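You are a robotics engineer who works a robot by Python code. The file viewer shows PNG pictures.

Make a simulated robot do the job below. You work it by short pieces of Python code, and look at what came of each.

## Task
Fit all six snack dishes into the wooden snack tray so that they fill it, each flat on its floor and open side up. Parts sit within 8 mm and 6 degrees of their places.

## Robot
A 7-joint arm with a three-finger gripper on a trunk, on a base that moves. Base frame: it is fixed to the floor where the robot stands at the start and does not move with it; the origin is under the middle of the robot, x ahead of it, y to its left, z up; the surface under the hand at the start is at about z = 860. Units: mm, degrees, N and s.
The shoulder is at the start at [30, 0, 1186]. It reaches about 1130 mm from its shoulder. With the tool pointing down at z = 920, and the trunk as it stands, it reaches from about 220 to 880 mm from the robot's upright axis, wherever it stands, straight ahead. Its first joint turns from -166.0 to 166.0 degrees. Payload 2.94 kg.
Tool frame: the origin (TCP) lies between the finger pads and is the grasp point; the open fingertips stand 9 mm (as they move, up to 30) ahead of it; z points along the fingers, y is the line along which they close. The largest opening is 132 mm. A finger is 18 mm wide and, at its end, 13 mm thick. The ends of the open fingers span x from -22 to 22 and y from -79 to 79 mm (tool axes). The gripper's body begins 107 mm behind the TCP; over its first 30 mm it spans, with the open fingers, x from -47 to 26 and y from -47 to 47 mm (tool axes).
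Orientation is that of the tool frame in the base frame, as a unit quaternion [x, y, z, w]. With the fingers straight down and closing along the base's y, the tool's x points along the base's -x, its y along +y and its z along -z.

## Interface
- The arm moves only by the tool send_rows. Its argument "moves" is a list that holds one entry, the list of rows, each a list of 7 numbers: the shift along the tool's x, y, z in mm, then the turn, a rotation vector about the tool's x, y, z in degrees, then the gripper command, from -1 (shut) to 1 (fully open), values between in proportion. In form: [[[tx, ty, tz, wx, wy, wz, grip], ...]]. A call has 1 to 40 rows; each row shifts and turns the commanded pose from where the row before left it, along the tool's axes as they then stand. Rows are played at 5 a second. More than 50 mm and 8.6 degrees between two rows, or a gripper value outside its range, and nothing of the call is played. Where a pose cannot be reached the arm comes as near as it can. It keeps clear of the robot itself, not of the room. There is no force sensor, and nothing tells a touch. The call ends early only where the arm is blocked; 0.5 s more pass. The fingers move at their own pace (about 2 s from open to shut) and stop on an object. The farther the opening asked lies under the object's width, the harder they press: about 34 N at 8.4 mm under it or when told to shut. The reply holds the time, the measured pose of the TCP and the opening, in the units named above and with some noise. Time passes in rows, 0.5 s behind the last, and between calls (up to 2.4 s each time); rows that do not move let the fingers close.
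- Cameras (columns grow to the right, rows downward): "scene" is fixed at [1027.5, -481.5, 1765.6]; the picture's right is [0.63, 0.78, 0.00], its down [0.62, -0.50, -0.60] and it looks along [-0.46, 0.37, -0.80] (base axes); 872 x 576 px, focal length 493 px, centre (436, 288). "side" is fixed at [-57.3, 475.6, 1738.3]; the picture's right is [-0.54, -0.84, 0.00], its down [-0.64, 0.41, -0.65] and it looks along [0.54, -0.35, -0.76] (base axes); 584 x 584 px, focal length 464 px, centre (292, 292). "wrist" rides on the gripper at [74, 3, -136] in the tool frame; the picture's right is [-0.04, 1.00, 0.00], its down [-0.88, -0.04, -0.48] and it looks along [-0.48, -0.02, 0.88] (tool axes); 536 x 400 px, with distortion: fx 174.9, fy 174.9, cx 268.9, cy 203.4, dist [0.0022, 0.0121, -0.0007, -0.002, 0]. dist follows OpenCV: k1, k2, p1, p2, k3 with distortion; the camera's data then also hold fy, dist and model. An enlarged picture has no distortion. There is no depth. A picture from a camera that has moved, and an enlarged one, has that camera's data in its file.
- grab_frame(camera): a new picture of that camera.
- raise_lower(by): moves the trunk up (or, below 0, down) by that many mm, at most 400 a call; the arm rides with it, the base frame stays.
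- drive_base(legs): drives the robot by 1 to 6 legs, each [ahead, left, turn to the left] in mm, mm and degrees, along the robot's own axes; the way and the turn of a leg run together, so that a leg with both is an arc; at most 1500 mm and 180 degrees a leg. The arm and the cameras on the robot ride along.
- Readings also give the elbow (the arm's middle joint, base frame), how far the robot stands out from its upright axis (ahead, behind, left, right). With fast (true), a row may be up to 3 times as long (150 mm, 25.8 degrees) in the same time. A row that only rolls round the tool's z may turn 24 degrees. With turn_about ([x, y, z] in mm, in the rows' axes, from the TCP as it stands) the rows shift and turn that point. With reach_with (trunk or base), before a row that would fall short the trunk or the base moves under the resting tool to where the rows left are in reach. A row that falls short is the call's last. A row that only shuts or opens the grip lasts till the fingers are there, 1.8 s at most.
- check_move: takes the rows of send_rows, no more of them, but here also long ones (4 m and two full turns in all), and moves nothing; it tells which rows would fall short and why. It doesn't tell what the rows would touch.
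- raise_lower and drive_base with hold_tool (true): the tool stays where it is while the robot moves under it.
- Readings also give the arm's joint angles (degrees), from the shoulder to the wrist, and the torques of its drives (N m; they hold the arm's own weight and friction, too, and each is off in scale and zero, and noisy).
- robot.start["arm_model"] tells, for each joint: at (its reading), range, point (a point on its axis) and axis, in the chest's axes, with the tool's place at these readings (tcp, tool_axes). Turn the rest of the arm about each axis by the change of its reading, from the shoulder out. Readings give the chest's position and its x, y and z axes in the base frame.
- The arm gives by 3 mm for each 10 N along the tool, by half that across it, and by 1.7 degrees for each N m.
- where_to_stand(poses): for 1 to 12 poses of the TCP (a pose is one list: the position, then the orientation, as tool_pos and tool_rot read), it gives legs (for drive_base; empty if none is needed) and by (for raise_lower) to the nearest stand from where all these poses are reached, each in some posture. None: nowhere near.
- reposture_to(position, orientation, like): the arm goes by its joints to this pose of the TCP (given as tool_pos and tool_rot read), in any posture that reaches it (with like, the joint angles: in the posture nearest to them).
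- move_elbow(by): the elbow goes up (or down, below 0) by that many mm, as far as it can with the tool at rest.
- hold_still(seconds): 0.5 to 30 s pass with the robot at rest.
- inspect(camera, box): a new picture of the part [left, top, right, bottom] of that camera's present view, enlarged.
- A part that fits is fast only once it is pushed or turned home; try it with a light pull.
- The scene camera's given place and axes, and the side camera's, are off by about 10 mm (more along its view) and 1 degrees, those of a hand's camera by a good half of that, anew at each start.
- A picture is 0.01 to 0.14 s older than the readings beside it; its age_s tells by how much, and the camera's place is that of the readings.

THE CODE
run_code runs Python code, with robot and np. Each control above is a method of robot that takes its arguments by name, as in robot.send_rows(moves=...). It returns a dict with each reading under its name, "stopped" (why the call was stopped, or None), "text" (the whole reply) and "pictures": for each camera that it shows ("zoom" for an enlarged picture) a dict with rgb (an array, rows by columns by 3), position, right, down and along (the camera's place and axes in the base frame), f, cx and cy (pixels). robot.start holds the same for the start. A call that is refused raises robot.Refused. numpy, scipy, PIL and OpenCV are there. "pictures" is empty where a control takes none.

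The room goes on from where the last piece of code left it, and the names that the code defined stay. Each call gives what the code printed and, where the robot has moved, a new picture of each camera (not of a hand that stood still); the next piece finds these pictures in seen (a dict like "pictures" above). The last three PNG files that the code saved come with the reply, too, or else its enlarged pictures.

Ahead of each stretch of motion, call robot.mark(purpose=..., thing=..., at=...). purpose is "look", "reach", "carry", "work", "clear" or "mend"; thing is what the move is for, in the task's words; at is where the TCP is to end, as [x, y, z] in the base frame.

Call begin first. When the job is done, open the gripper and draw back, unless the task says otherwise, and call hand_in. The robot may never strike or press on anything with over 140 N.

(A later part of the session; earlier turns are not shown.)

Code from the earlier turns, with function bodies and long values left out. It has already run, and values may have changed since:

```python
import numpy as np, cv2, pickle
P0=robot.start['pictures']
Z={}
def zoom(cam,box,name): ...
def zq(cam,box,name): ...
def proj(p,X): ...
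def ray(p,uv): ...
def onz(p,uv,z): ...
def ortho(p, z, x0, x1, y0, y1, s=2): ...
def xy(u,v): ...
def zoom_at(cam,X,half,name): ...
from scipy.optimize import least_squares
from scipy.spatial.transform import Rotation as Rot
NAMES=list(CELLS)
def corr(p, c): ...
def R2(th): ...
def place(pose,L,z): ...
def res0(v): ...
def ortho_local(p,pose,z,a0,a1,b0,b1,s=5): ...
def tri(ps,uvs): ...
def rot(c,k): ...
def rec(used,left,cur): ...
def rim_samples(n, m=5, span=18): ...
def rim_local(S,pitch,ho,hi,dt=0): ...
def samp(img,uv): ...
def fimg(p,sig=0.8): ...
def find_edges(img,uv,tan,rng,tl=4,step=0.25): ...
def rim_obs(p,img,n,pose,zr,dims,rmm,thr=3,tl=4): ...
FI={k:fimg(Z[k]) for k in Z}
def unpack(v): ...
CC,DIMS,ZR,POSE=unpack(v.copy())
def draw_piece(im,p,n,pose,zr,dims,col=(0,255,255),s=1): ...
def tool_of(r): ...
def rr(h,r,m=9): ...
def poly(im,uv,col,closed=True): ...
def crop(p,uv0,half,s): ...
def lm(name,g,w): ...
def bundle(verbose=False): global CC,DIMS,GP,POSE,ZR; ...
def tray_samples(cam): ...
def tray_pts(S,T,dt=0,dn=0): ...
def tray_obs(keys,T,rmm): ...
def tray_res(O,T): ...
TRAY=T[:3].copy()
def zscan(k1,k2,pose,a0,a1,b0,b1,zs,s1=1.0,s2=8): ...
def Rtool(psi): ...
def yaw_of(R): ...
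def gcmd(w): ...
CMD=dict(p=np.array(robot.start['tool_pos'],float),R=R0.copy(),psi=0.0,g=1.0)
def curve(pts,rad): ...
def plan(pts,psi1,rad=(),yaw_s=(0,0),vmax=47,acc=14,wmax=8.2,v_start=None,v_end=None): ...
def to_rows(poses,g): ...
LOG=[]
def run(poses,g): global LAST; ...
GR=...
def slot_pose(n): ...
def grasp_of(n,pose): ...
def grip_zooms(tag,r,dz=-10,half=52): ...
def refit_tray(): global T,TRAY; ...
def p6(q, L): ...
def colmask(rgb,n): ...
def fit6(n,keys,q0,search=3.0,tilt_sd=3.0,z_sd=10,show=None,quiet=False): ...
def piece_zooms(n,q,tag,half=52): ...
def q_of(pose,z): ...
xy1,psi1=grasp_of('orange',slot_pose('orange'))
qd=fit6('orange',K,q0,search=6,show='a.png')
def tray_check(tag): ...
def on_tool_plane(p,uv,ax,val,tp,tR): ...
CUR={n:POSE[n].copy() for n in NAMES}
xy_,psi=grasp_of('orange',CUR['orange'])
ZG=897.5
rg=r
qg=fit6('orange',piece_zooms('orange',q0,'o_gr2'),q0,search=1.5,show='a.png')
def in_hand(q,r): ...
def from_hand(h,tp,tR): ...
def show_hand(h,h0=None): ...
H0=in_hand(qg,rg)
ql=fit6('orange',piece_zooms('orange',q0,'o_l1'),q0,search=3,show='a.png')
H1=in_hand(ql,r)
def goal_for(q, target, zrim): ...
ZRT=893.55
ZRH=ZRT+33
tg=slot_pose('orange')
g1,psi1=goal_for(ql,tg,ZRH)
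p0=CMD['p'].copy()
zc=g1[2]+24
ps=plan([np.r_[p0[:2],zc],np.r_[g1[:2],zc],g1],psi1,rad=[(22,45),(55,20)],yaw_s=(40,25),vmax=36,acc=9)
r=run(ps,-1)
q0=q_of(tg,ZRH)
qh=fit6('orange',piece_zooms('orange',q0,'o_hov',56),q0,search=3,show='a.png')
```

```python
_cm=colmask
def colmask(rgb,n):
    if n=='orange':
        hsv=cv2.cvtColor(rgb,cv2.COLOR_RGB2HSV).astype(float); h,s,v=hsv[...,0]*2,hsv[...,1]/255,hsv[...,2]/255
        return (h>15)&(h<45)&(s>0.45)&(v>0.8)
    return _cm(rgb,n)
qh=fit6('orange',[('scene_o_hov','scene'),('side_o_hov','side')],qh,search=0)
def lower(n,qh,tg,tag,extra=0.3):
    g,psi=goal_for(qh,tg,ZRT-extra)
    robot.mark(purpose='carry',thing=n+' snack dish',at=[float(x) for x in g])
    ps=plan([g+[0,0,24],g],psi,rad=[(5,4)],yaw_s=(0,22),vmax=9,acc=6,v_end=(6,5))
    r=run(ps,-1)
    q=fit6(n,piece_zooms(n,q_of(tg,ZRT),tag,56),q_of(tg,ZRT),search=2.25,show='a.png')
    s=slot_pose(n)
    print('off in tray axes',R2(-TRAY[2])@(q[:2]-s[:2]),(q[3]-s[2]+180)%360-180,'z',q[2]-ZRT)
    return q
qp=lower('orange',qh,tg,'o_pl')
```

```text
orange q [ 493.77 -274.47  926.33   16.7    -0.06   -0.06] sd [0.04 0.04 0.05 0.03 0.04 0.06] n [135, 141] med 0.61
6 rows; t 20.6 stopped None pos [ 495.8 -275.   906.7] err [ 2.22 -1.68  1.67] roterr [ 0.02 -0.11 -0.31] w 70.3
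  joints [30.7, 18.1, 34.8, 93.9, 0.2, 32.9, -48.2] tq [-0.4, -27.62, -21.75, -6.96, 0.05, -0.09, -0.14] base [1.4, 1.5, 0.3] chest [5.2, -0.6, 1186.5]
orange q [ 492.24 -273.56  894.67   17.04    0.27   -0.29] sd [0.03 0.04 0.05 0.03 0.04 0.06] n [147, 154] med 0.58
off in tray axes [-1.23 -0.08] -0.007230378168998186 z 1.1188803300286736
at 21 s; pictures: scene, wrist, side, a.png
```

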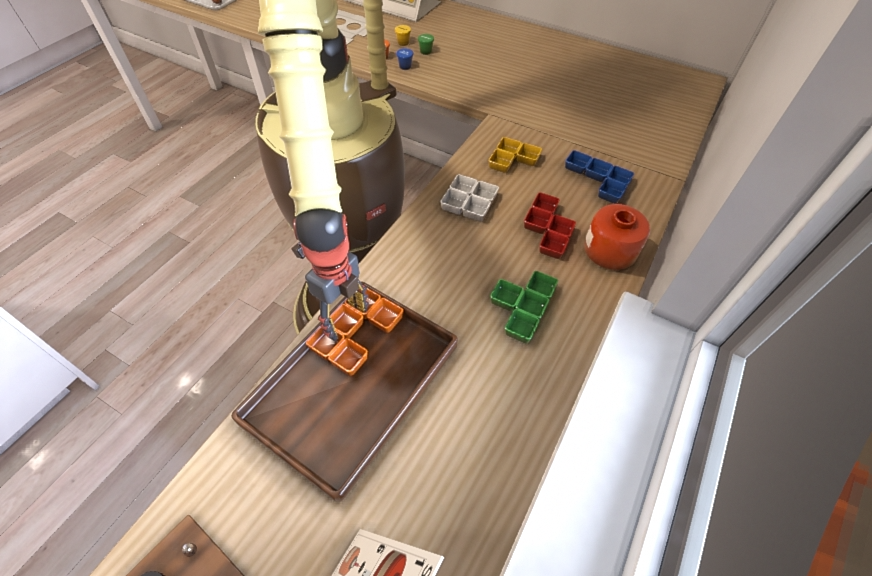

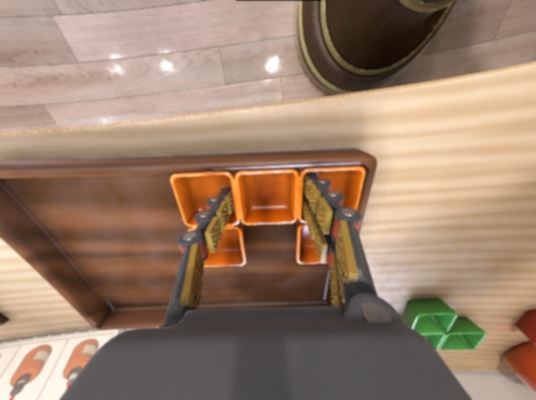

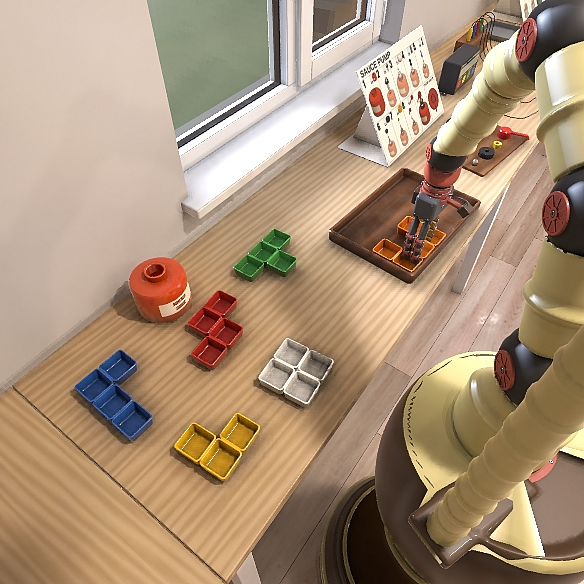

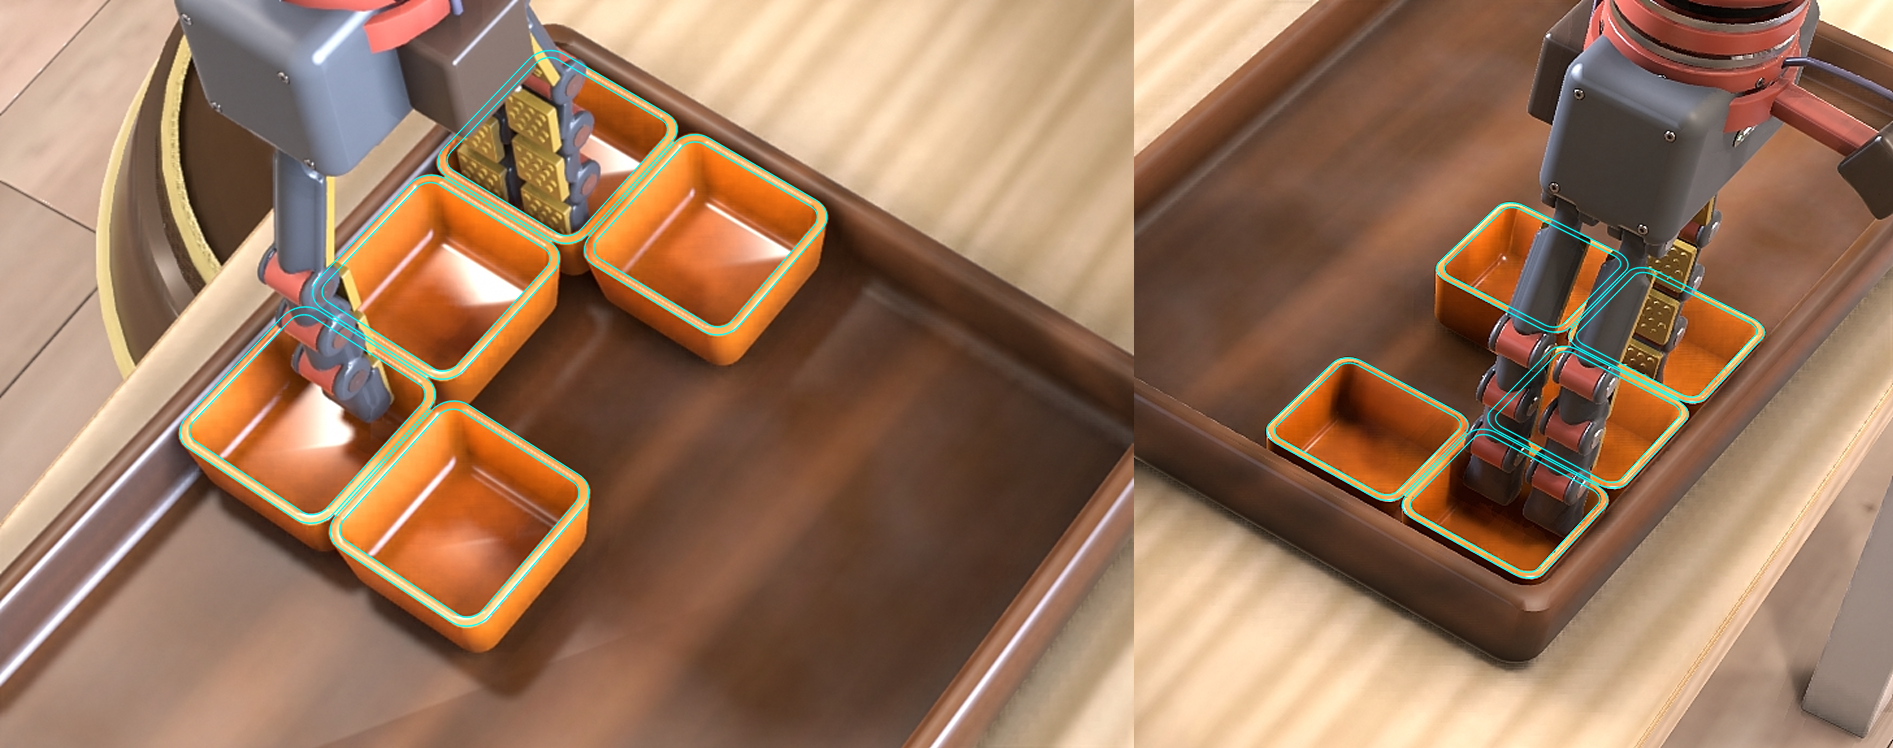

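```python
SCR=[f'scr_{a}_{b}_{c}' for a in '+-' for b in '+-' for c in '01']
def find_screws(key,cam,tp,tR,rad=9):
    p=corr(Z[key],CC[cam]); g=cv2.cvtColor(p['rgb'],cv2.COLOR_RGB2GRAY).astype(np.float32); g=np.log(g+20); out=[]
    for nm in SCR:
        L=lm(nm,GP,None); X=tp+tR@L; nrm=tR@[0,np.sign(L[1]),0]; d=p['position']-X; d/=np.linalg.norm(d)
        if d@nrm<0.2: continue
        uv=proj(p,X); H,W=g.shape
        if not(16<uv[0]<W-16 and 16<uv[1]<H-16): continue
        an=np.linspace(0,2*np.pi,20,endpoint=False)
        def ring(r_): return proj(p,X+(np.stack([np.cos(an),0*an,np.sin(an)],1)*r_)@tR.T)-uv
        gr=np.arange(-rad,rad+.01,0.25); D=np.stack(np.meshgrid(gr,gr),-1).reshape(-1,2)
        f=lambda r_: samp(g,uv+D[:,None,:]+ring(r_)[None])[...,0]
        a,b,c=f(0.35),f(1.35),f(3.0)
        sc=np.percentile(b,30,axis=1)-a.mean(1)-0.7*c.std(1)
        k=sc.argmax()
        if sc[k]>0.12: out.append((p,L,uv+D[k],nm,sc[k]))
    return out
def hand_pose(keys,tp,tR,verbose=False):
    O=sum([find_screws(k,c,tp,tR) for k,c in keys],[])
    def res(x):
        R=Rot.from_rotvec(np.radians(x[3:])).as_matrix()@tR
        return np.r_[np.concatenate([(proj(p,tp+x[:3]+R@L)-uv)/0.6 for p,L,uv,nm,sc in O]),x[:3]/5,x[3:]/0.15]
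    s=least_squares(res,np.zeros(6),loss='cauchy',f_scale=2)
    print(len(O),'screws; hand-cmd',s.x,'rms',np.round(np.abs(s.fun[:-6]).mean()*0.6,2),[o[3][4:] for o in O] if verbose else '')
    return s.x
for i,tag in ((0,'g1'),(1,'g2'),(3,'o_gr2'),(4,'o_l1'),(5,'o_hov'),(6,'o_pl')):
    c,rd=LOG[i]; print(tag,'reading-cmd',np.array(rd['tool_pos'])-c['p'],end='  ')
    hand_pose([('scene_'+tag,'scene'),('side_'+tag,'side')],c['p']+(np.array([-2.5,-2.5,2.9]) if i==0 else 0),c['R'],True)
```

```text
g1 reading-cmd [-2.73 -2.61  2.9 ]  8 screws; hand-cmd [ 0.34  0.45 -0.31 -0.08  0.07 -0.08] rms 0.15 ['-_+_0', '-_+_1', '-_-_0', '-_-_1', '+_+_0', '+_+_1', '+_-_0', '+_-_1']
g2 reading-cmd [-0.38 -0.43 -1.2 ]  8 screws; hand-cmd [-0.24 -0.33 -1.07  0.04 -0.04 -0.06] rms 0.16 ['-_+_0', '-_+_1', '-_-_0', '-_-_1', '+_+_0', '+_+_1', '+_-_0', '+_-_1']
o_gr2 reading-cmd [1.62 2.09 2.  ]  7 screws; hand-cmd [ 0.81  3.12  0.27 -0.06  0.05 -0.19] rms 0.18 ['-_+_0', '-_-_0', '-_-_1', '+_+_0', '+_+_1', '+_-_0', '+_-_1']
o_l1 reading-cmd [0.92 0.69 0.3 ]  6 screws; hand-cmd [ 0.87  1.73  0.52 -0.02 -0.01 -0.16] rms 0.13 ['-_+_0', '-_-_0', '+_+_0', '+_+_1', '+_-_0', '+_-_1']
o_hov reading-cmd [ 1.85 -0.23 -0.41]  7 screws; hand-cmd [ 0.81  0.84  0.06 -0.12  0.06 -0.4 ] rms 0.22 ['-_+_0', '-_-_0', '-_-_1', '+_+_0', '+_+_1', '+_-_0', '+_-_1']
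o_pl reading-cmd [ 2.22 -1.68  1.67]  8 screws; hand-cmd [-0.41 -0.43  1.56  0.   -0.06 -0.34] rms 0.19 ['-_+_0', '-_+_1', '-_-_0', '-_-_1', '+_+_0', '+_+_1', '+_-_0', '+_-_1']
at 21 s; pictures: none, as the robot has not moved
```

```python
tp0,tR0=tool_of(robot.start); w0=P0['wrist']
WN=dict(position=np.array([74.2,2.6,-136.]),right=tR0.T@w0['right'],down=tR0.T@w0['down'],along=tR0.T@w0['along'])
def wrist_pic(key,tp,tR):
    p=dict(Z[key]); p['position']=tp+tR@WN['position']
    for k in ('right','down','along'): p[k]=tR@WN[k]
    return p
def apply_hand(c,x): return c['p']+x[:3],Rot.from_rotvec(np.radians(x[3:])).as_matrix()@c['R']
x=hand_pose([('scene_o_pl','scene'),('side_o_pl','side')],CMD['p'],CMD['R']); htp,htR=apply_hand(CMD,x)
WBOX=[148,110,388,289]
zq('wrist',WBOX,'wr_o_pl'); Z['wr_o_pl']=wrist_pic('wr_o_pl',htp,htR); FI['wr_o_pl']=fimg(Z['wr_o_pl'])
CC['wrist']=np.zeros(6); CW=np.zeros(6)
qw=fit6('orange',[('wr_o_pl','wrist')],qp,search=4.5,show='a.png'); print(qp)
```

```text
8 screws; hand-cmd [-0.41 -0.43  1.56  0.   -0.06 -0.34] rms 0.19 
orange q [ 497.94 -274.03  890.49   17.41    0.69   -0.73] sd [0.07 0.06 0.1  0.06 0.12 0.1 ] n [126] med 0.48
[ 492.24 -273.56  894.67   17.04    0.27   -0.29]
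at 21 s; pictures: a.png
```

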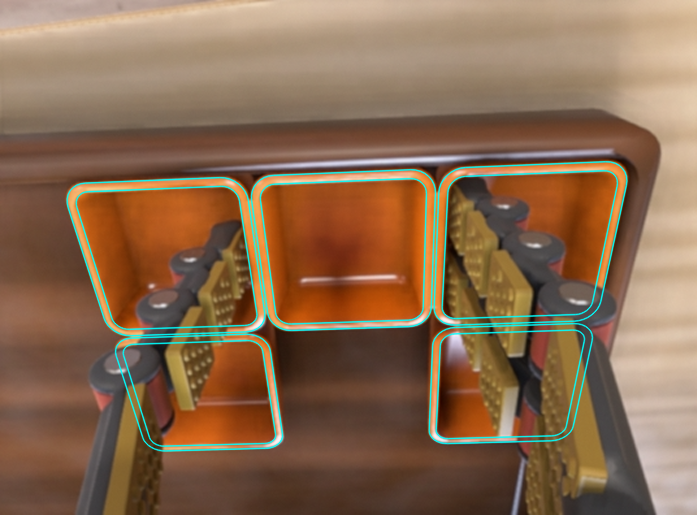

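```python
def Rq(q): return Rot.from_rotvec(np.radians([q[4],q[5],0])).as_matrix()@Rot.from_euler('z',q[3],degrees=True).as_matrix()
dR=Rq(qp)@Rq(qw).T; pw=Z['wr_o_pl']
WN={'position':htR.T@(qp[:3]+dR@(pw['position']-qw[:3])-htp),**{k:htR.T@dR@pw[k] for k in ('right','down','along')}}; print(WN)
def wrist_check(n,q0,tag,search=3.75):
    # hand offset from its command, from the wrist picture of a dish whose pose q0 is known
    key='wr_'+tag; zq('wrist',WBOX,key); Z[key]=wrist_pic(key,CMD['p'],CMD['R']); FI[key]=fimg(Z[key])
    q=fit6(n,[(key,'wrist')],q0,search=search,tilt_sd=0.1,show='w.png')
    gl=np.array(GR[n][0])*60; e=p6(q0,gl)-p6(q,gl)
    print('  hand-cmd by wrist',e,'yaw',round(q0[3]-q[3],2)); return e,q0[3]-q[3]
def release_and_go(n_from,w_rel,n,w_pre,zhov,via=(),rad_via=(),zc=950):
    p0=CMD['p'].copy()
    xy_,psi=grasp_of(n,CUR[n]); psi=CMD['psi']+(psi-CMD['psi']+180)%360-180
    robot.mark(purpose='clear',thing=n_from+' snack dish',at=[float(p0[0]),float(p0[1]),float(p0[2]+30)])
    ps=plan([np.r_[p0[:2],zc],*via,np.r_[xy_,zc],np.r_[xy_,zhov]],psi,rad=[(zc-p0[2]-24,50),*rad_via,(70,(zc-zhov)*0.85)],yaw_s=(45,30),vmax=46,acc=11)
    gs=[gcmd(w_rel) if (np.linalg.norm(p[:2]-p0[:2])<40) else gcmd(w_pre) for p,_ in ps]
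    run([(p0,CMD['psi'])],gcmd(w_rel))
    robot.mark(purpose='reach',thing=n+' snack dish',at=[float(xy_[0]),float(xy_[1]),897.])
    return run(ps,gs)
r=release_and_go('orange',86,'red',30,926)
e,ey=wrist_check('red',q_of(CUR['red'],ZR),'r_pre')
grip_zooms('r_pre',r,-50); hand_pose([('scene_r_pre','scene'),('side_r_pre','side')],CMD['p'],CMD['R'],True)
def placed_check(n,tag,show=None):
    s=slot_pose(n); q=fit6(n,piece_zooms(n,q_of(s,ZRT),tag,56),q_of(s,ZRT),search=2.25,show=show)
    print('  ',n,'off in tray axes',R2(-TRAY[2])@(q[:2]-s[:2]),round((q[3]-s[2]+180)%360-180,2),'z',round(q[2]-ZRT,2)); return q
PQ={'orange':placed_check('orange','o_fin','a.png')}
```

```text
{'position': array([  78.02,    5.97, -140.9 ]), 'right': array([-0.05,  1.  ,  0.  ]), 'down': array([-0.88, -0.04, -0.47]), 'along': array([-0.47, -0.03,  0.88])}
1 rows; t 21.6 stopped None pos [ 493.8 -273.4  906. ] err [ 0.22 -0.08  0.97] roterr [ 0.    0.   -0.31] w 86.3
  joints [30.7, 18.2, 34.9, 93.9, 0.1, 32.8, -48.1] tq [0.07, -27.5, -22.43, -7.18, 0.0, -0.05, 0.07] base [1.4, 1.5, 0.3] chest [4.9, -0.6, 1186.4]
19 rows; t 26.5 stopped None pos [561.5 279.7 925.6] err [ 1.82  0.98 -0.4 ] roterr [-0.07  0.32 -0.08] w 30.2
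  joints [-27.6, 23.8, 30.9, 85.0, 0.1, 40.3, 91.9] tq [0.0, -31.29, -23.79, -8.45, -0.11, -0.14, 0.03] base [1.4, 1.5, 0.3] chest [6.0, 2.8, 1186.0]
red q [531.15 263.89 885.53  25.7    0.01  -0.03] sd [0.07 0.09 0.23 0.07 0.1  0.09] n [83] med 0.52
  hand-cmd by wrist [1.5  1.83 0.46] yaw -0.04
4 screws; hand-cmd [ 2.93  1.94  0.32  0.04  0.02 -0.01] rms 0.12 ['-_+_0', '-_+_1', '-_-_0', '-_-_1']
orange q [ 492.4  -273.67  894.02   17.09   -0.09    0.02] sd [0.05 0.09 0.08 0.04 0.04 0.07] n [63, 188] med 0.59
   orange off in tray axes [-1.11 -0.24] 0.04 z 0.47
at 27 s; pictures: scene, wrist, side, scene_g.png, side_g.png, a.png
```

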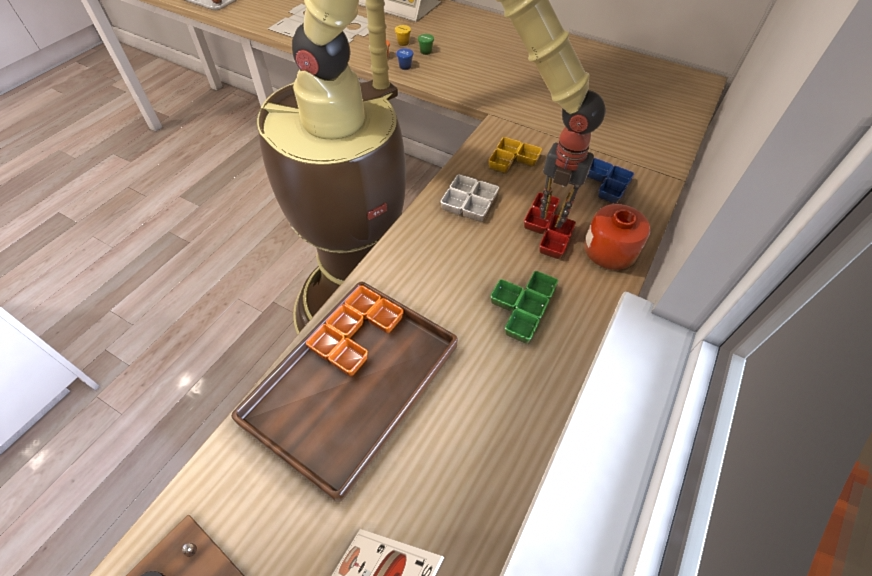

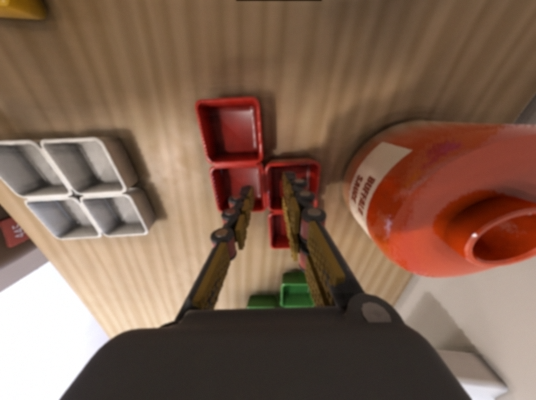

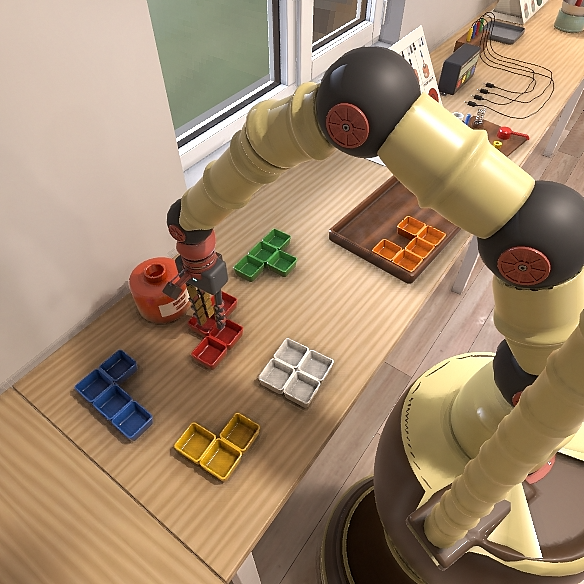

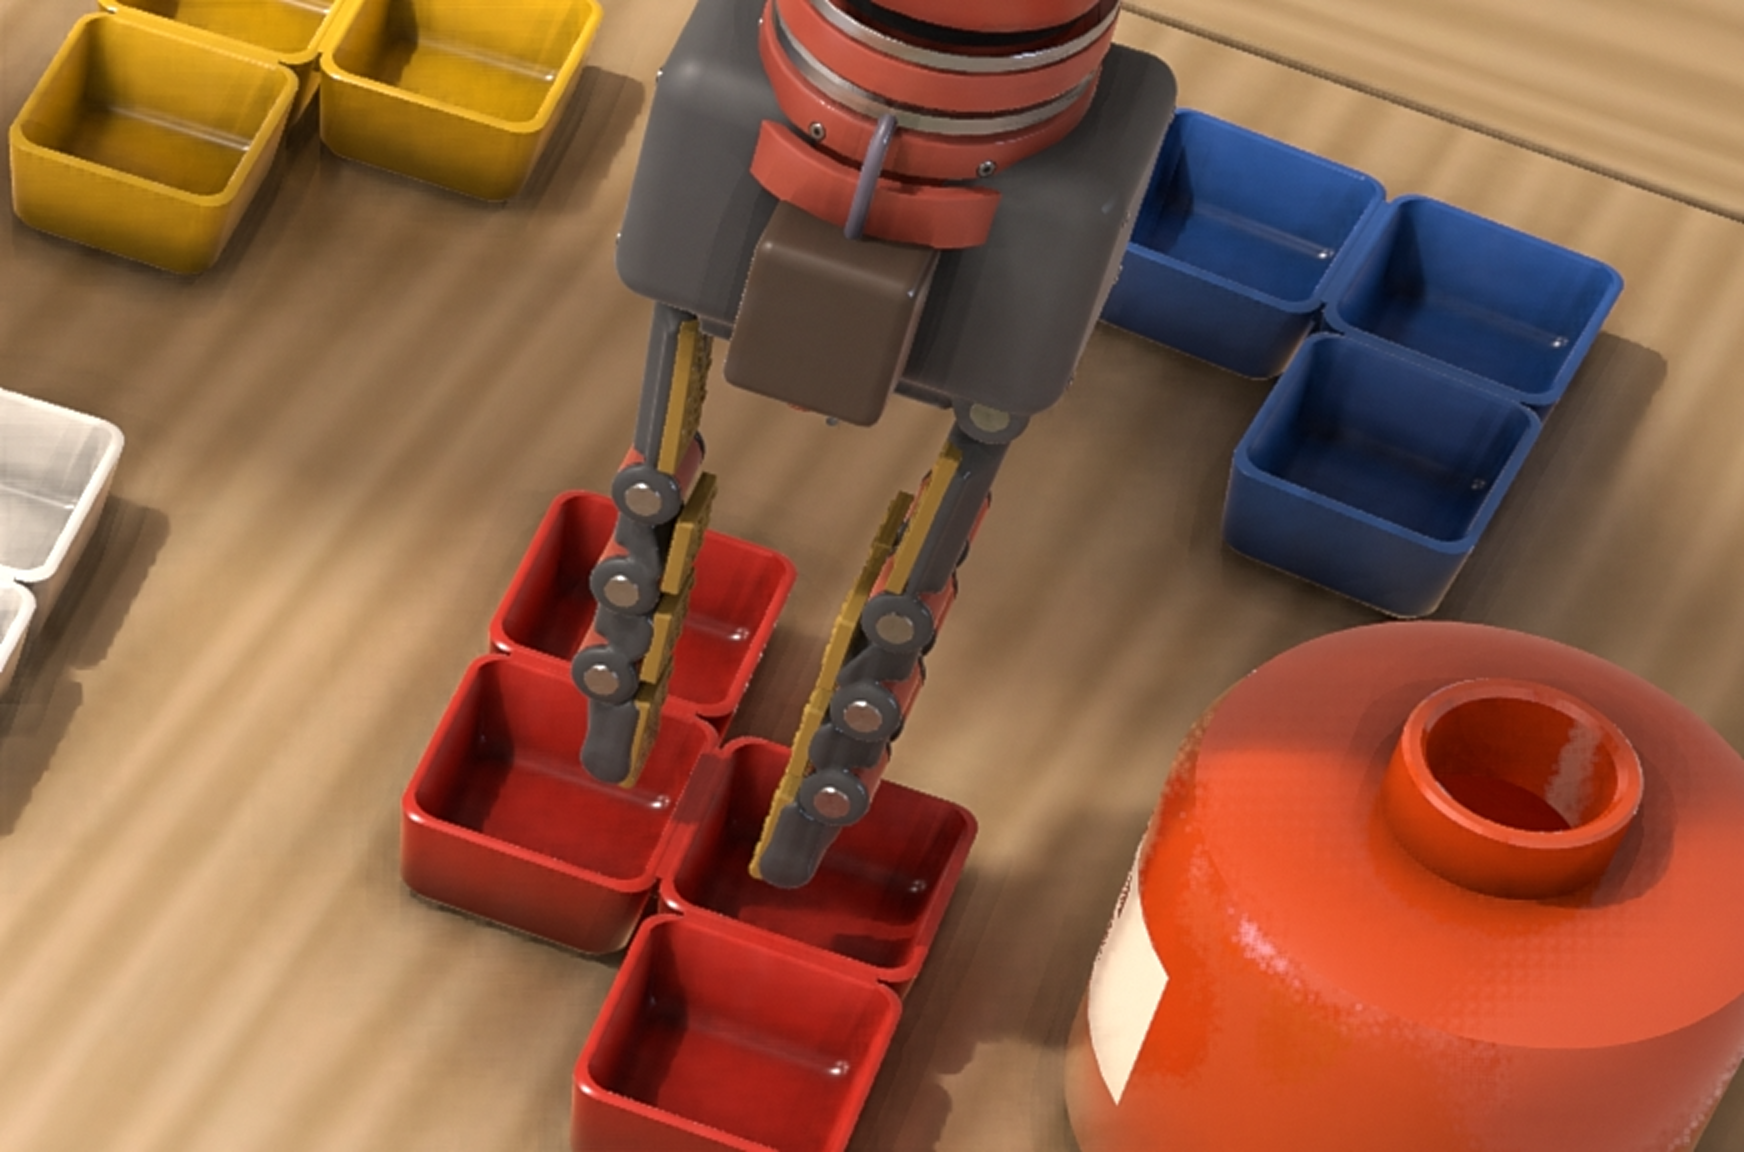

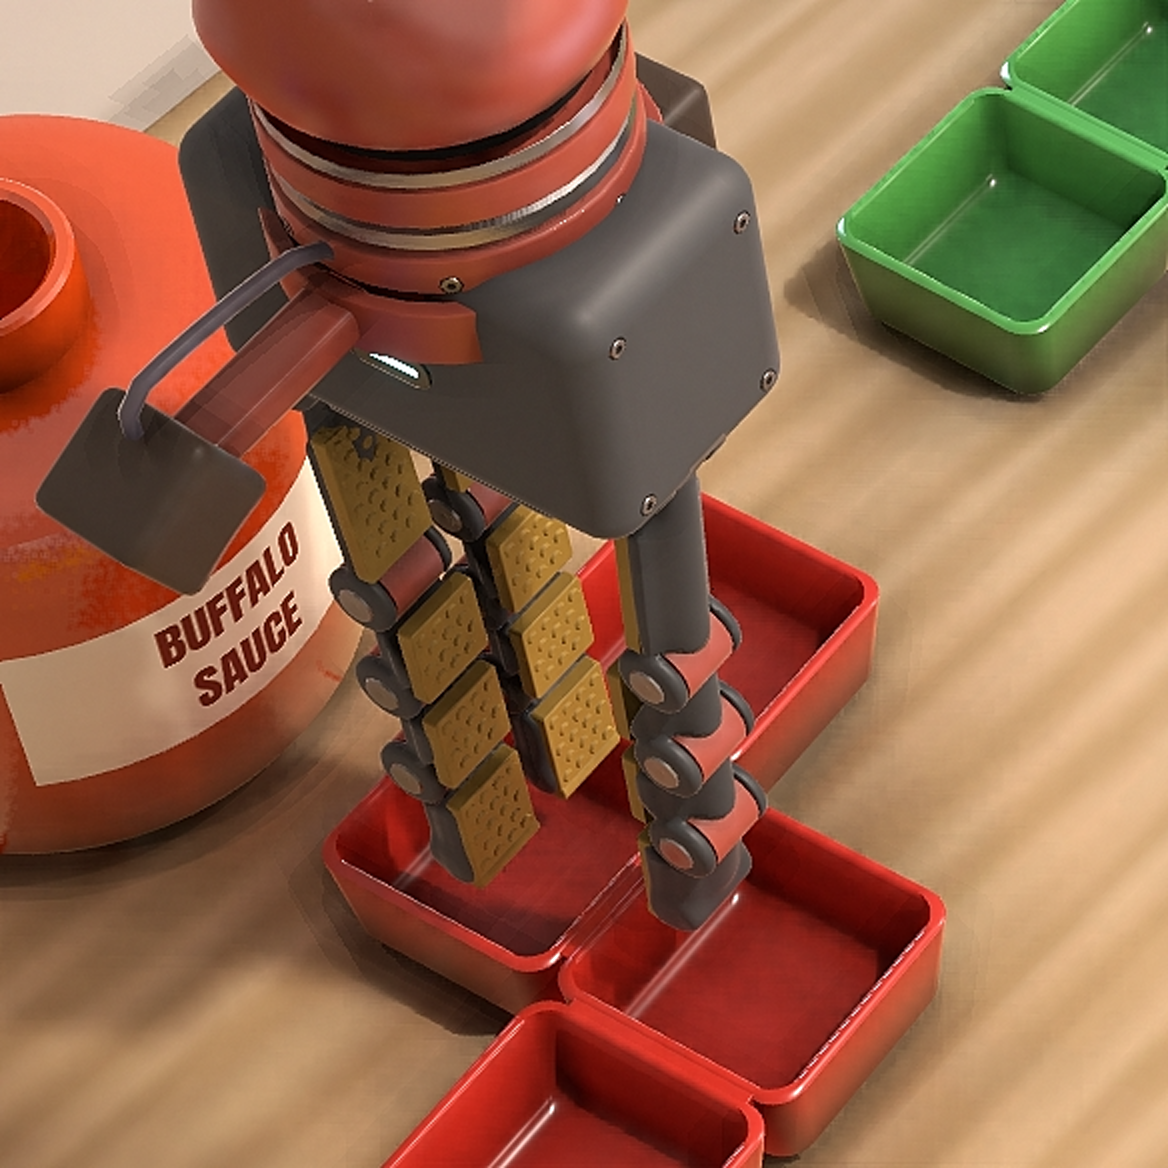

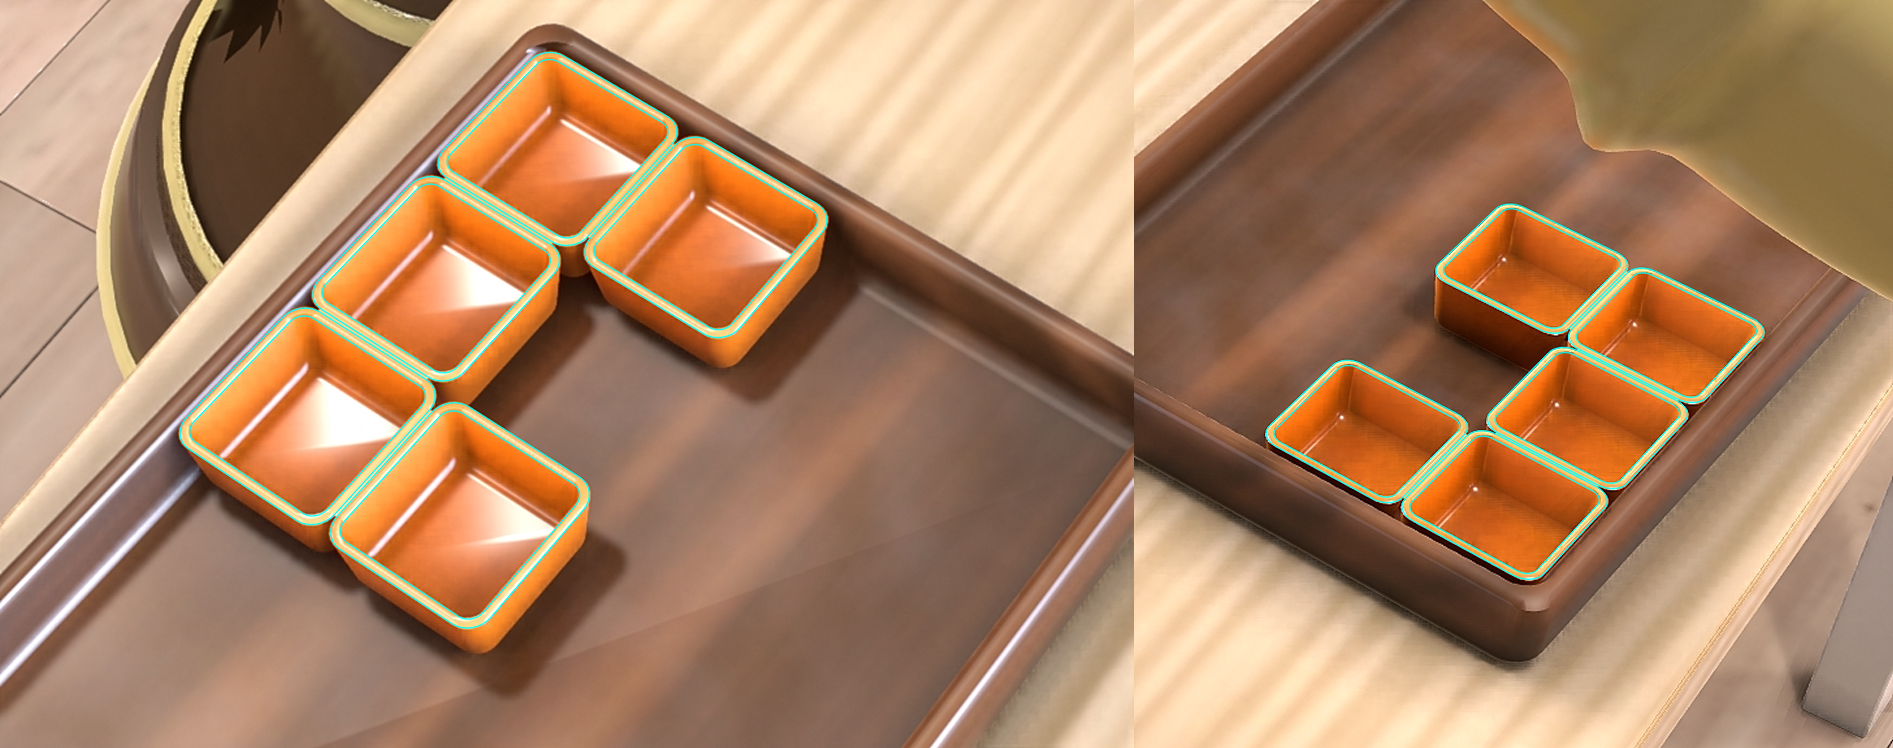

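```python
ZRT=894.0
obs=[('scene_r_pre','scene',{'cap_s_-_0':(643,496),'cap_s_-_1':(621,590),'cap_s_-_2':(601,679),'cap_d_-_0':(895,628),'cap_d_-_1':(862,717),'cap_d_-_2':(831,802)}),
('side_r_pre','side',{'cap_d_+_0':(354,604),'cap_d_+_1':(379,693),'cap_d_+_2':(405,779),'cap_s_+_0':(647,685),'cap_s_+_1':(661,771),'cap_s_+_2':(676,854),'scr_-_+_1':(617,348),'scr_-_-_1':(741,222),'scr_-_+_0':(649,504),'scr_-_-_0':(767,380)})]
def res(x):
    tp,tR=apply_hand(CMD,x[:6])
    return np.r_[np.concatenate([(proj(corr(Z[k],CC[c]),tp+tR@lm(nm,GP,x[6:]))-np.array(uv)/2)/0.6 for k,c,d in obs for nm,uv in d.items()]),x[3:6]/0.3]
s=least_squares(res,np.r_[np.zeros(6),27,21]); print(s.x,np.abs(s.fun).mean()); eh=s.x[:6]
def grab(n,e,ey,zg,w_pre,lift=0):
    xy_,psi=grasp_of(n,CUR[n]); psi=CMD['psi']+(psi-ey-CMD['psi']+180)%360-180
    g=np.r_[xy_,zg]-e
    robot.mark(purpose='reach',thing=n+' snack dish',at=[float(xy_[0]),float(xy_[1]),float(zg)])
    ps=plan([g+[0,0,20],g],psi,rad=[(4,4)],yaw_s=(0,19),vmax=12,acc=7)
    r=run(ps+[ps[-1]],[gcmd(w_pre)]*len(ps)+[-1])
    q0=q_of(CUR[n],ZR); print(q0)
    q=fit6(n,piece_zooms(n,q0,n+'_gr'),q0,search=1.5,show='a.png')
    return q,r
def wrist_q(n,q0,tag,search=1.5):
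    key='wr_'+tag; zq('wrist',WBOX,key); Z[key]=wrist_pic(key,CMD['p'],CMD['R']); FI[key]=fimg(Z[key])
    q=fit6(n,[(key,'wrist')],q0,search=search,show='w.png',quiet=True)
    h=(CMD['R'].T@(p6(q,np.array(GR[n][0])*60)-CMD['p']),CMD['R'].T@Rq(q)); return h
qg,rg=grab('red',eh[:3]*[0.85,0.85,1],eh[5],897.0,30)
Hw0=wrist_q('red',qg,'r_gr'); show_hand(Hw0)
tg=slot_pose('red')
robot.mark(purpose='carry',thing='red snack dish',at=[*map(float,grasp_of('red',tg)[0]),905.])
r=run(plan([CMD['p']+[0,0,14]],CMD['psi'],vmax=8,acc=6),-1)
q0=qg+[0,0,14,0,0,0]
ql=fit6('red',piece_zooms('red',q0,'r_l1'),q0,search=3,show='b.png')
Hw1=wrist_q('red',ql,'r_l1'); show_hand(Hw1,Hw0)
```

```text
[ 2.35  1.81 -0.29 -0.08  0.48 -0.17 28.02 20.57] 0.49052827137084976
6 rows; t 28.8 stopped None pos [559.5 275.6 896.7] err [ 1.81 -1.58 -0.59] roterr [ 0.16  0.04 -0.25] w 10.6
  joints [-27.4, 25.5, 32.3, 84.8, 0.4, 36.9, 91.5] tq [0.17, -31.15, -23.62, -8.09, -0.05, -0.05, 0.03] base [1.4, 1.5, 0.3] chest [6.0, 2.9, 1186.0]
[532.64 265.73 886.    25.65   0.     0.  ]
red q [532.35 265.74 886.04  25.51  -0.15   0.16] sd [0.03 0.04 0.05 0.03 0.06 0.06] n [150, 131] med 0.55
  in hand [ 0.75  0.67 10.69] 
4 rows; t 29.9 stopped None pos [559.5 277.2 910. ] err [ 1.81  0.02 -1.29] roterr [ 0.12  0.19 -0.25] w 10.6
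  joints [-27.5, 24.4, 31.8, 85.3, 0.4, 38.2, 91.6] tq [-0.58, -31.32, -24.77, -8.55, -0.21, 0.04, 0.05] base [1.4, 1.5, 0.3] chest [6.2, 2.9, 1186.0]
red q [531.94 266.11 900.32  25.5   -0.14   0.17] sd [0.03 0.03 0.05 0.03 0.06 0.06] n [149, 133] med 0.5
  in hand [ 0.89 -0.09 10.45] ('slip', array([ 0.14, -0.76, -0.24]), 'turn', array([-1.68,  0.47, -0.58]))
at 30 s; pictures: scene, wrist, side, a.png, b.png, w.png
```

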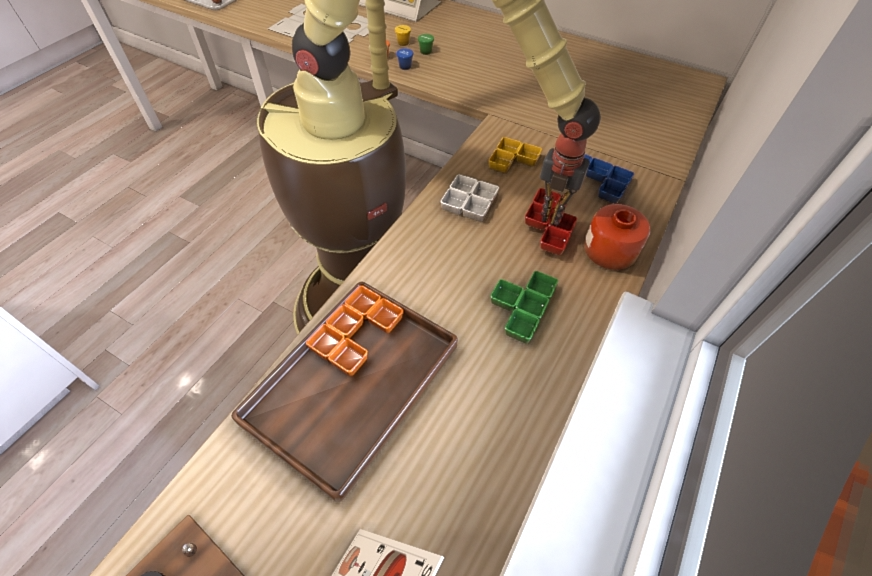

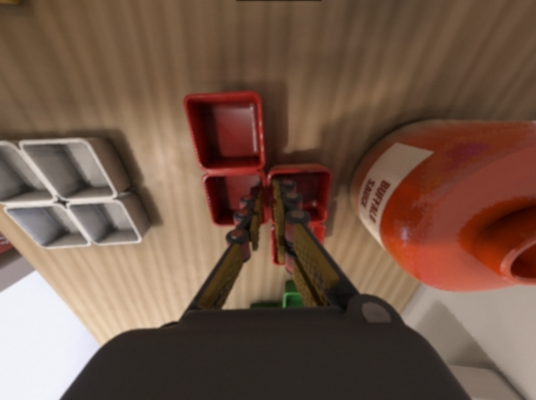

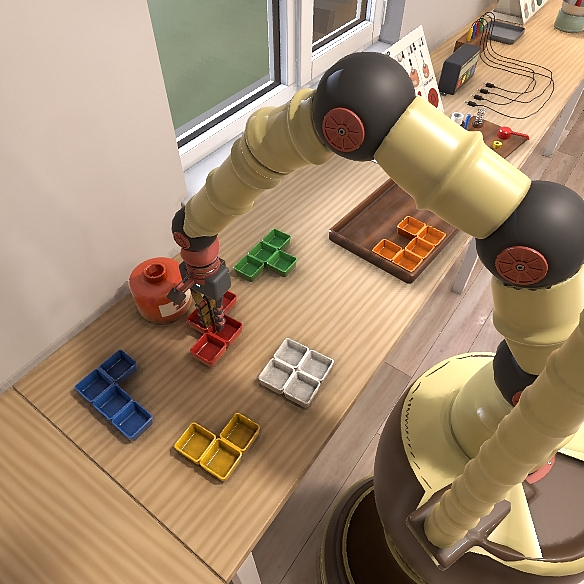

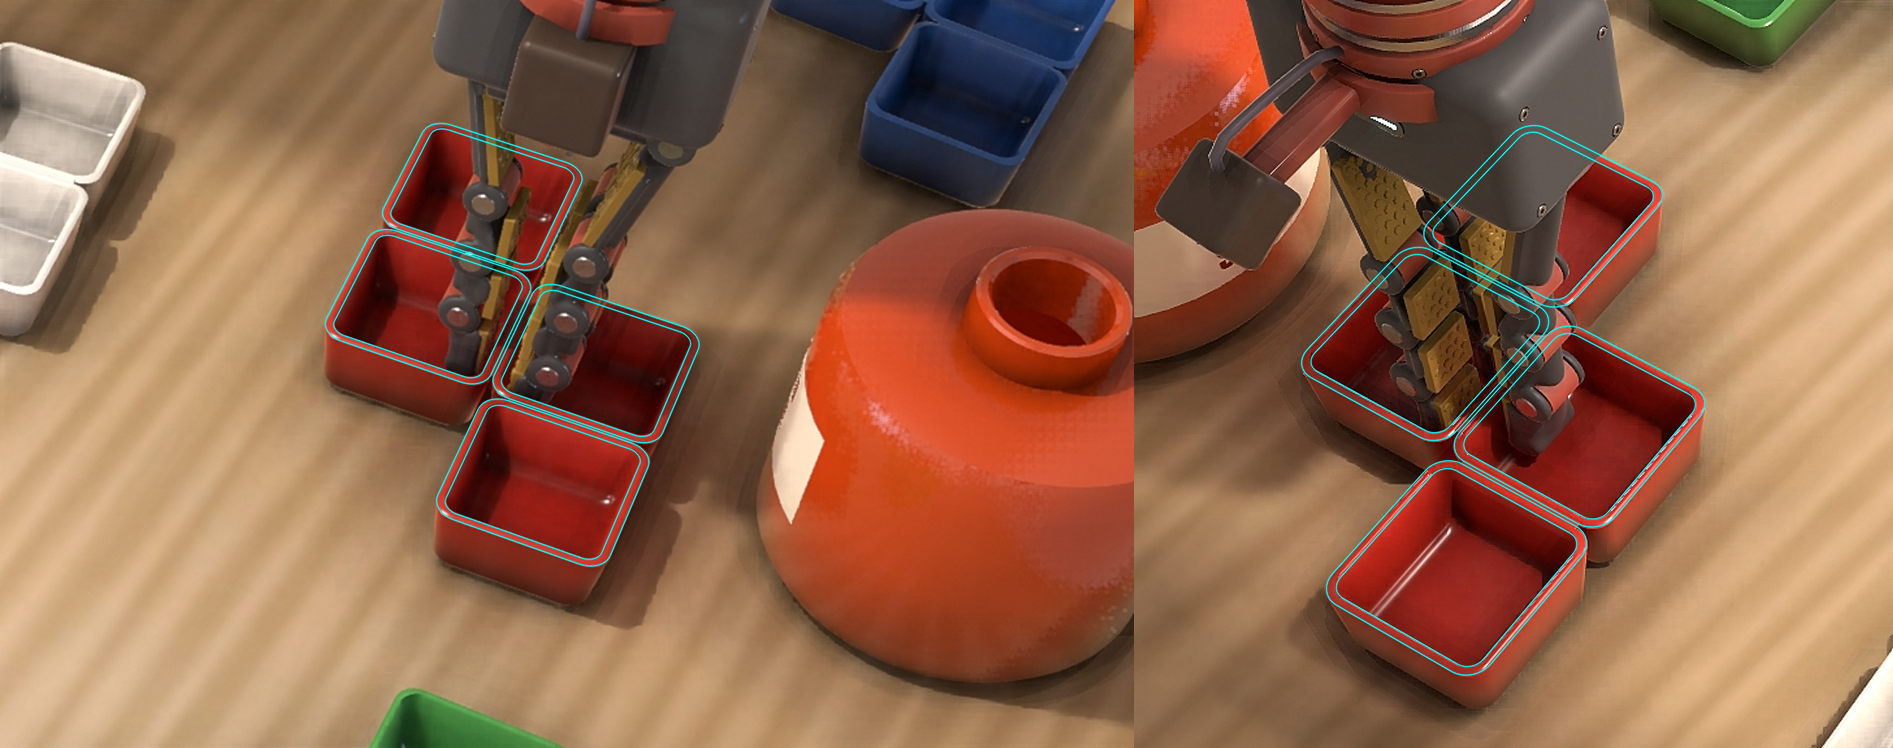

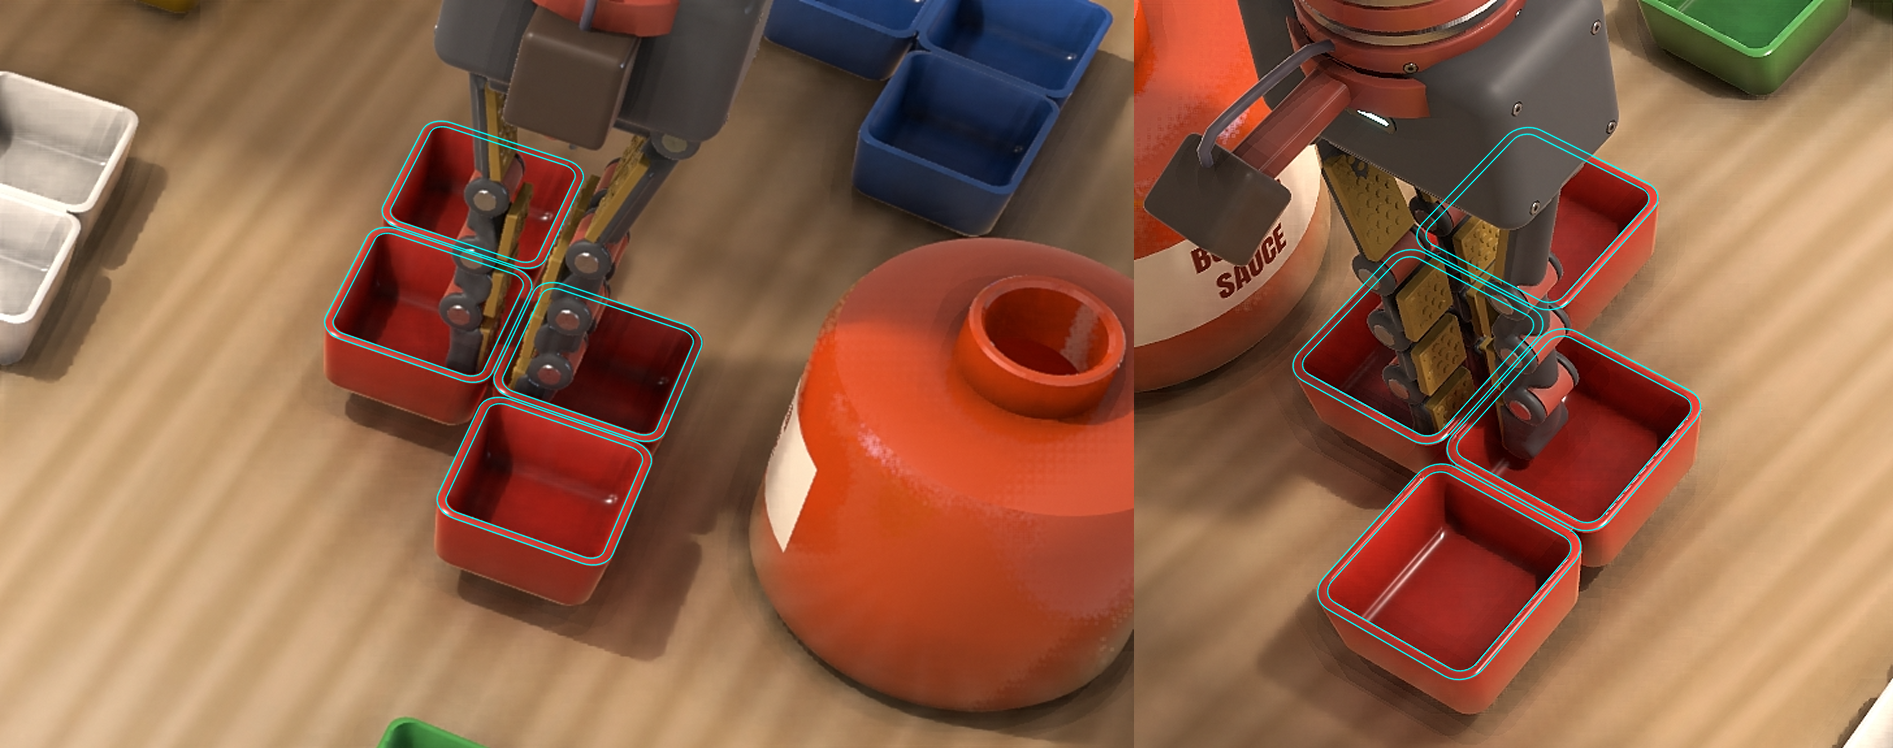

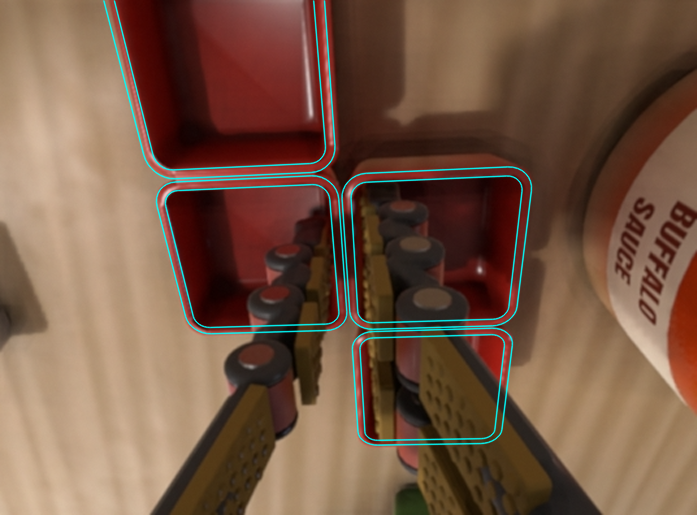

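```python
ZRH=ZRT+33
def target(n,da,db,dth=0):
    s=slot_pose(n); return np.r_[s[:2]+R2(TRAY[2])@[da,db],s[2]+dth]
def carry(n,q,tg,tag,dpsi=None,via=(),rad_via=(),yaw_s=(70,30),vmax=42,acc=9,bias=(0,0),up=26):
    g1,psi1=goal_for(q,tg,ZRH); g1[:2]+=bias
    if dpsi is not None: psi1+=360*round((dpsi-(psi1-CMD['psi']))/360)
    robot.mark(purpose='carry',thing=n+' snack dish',at=[float(g1[0]),float(g1[1]),float(g1[2]-33)])
    p0=CMD['p'].copy(); zc=g1[2]+up
    ps=plan([np.r_[p0[:2],zc],*[np.r_[v_,zc] for v_ in via],np.r_[g1[:2],zc],g1],psi1,rad=[(24,45),*rad_via,(60,up*0.85)],yaw_s=yaw_s,vmax=vmax,acc=acc)
    r=run(ps,-1)
    q0=q_of(tg,ZRH); print(q0)
    qh=fit6(n,piece_zooms(n,q0,tag,56),q0,search=4.5,show='a.png')
    print('off target in tray axes',R2(-TRAY[2])@(qh[:2]-tg[:2]),(qh[3]-tg[2]+180)%360-180)
    return qh
tg=target('red',-0.4,-0.15)
qh=carry('red',ql,tg,'r_hov',dpsi=81,bias=(0,1.0))
```

```text
20 rows; t 35.0 stopped None pos [ 602.3 -210.6  938.3] err [ 1.65 -0.5   0.33] roterr [-0.08 -0.24 -0.34] w 10.6
  joints [20.4, 23.6, 30.4, 83.9, 0.1, 41.7, -37.4] tq [-0.5, -31.95, -25.54, -9.69, -0.02, 0.08, 0.0] base [1.4, 1.5, 0.3] chest [5.8, -1.4, 1186.9]
[ 607.81 -238.2   927.    107.04    0.      0.  ]
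red q [ 608.38 -239.22  928.44  106.87   -0.04   -0.32] sd [0.04 0.04 0.06 0.04 0.05 0.06] n [105, 150] med 0.39
off target in tray axes [ 0.25 -1.14] -0.16995455473872312
at 35 s; pictures: scene, wrist, side, a.png
```

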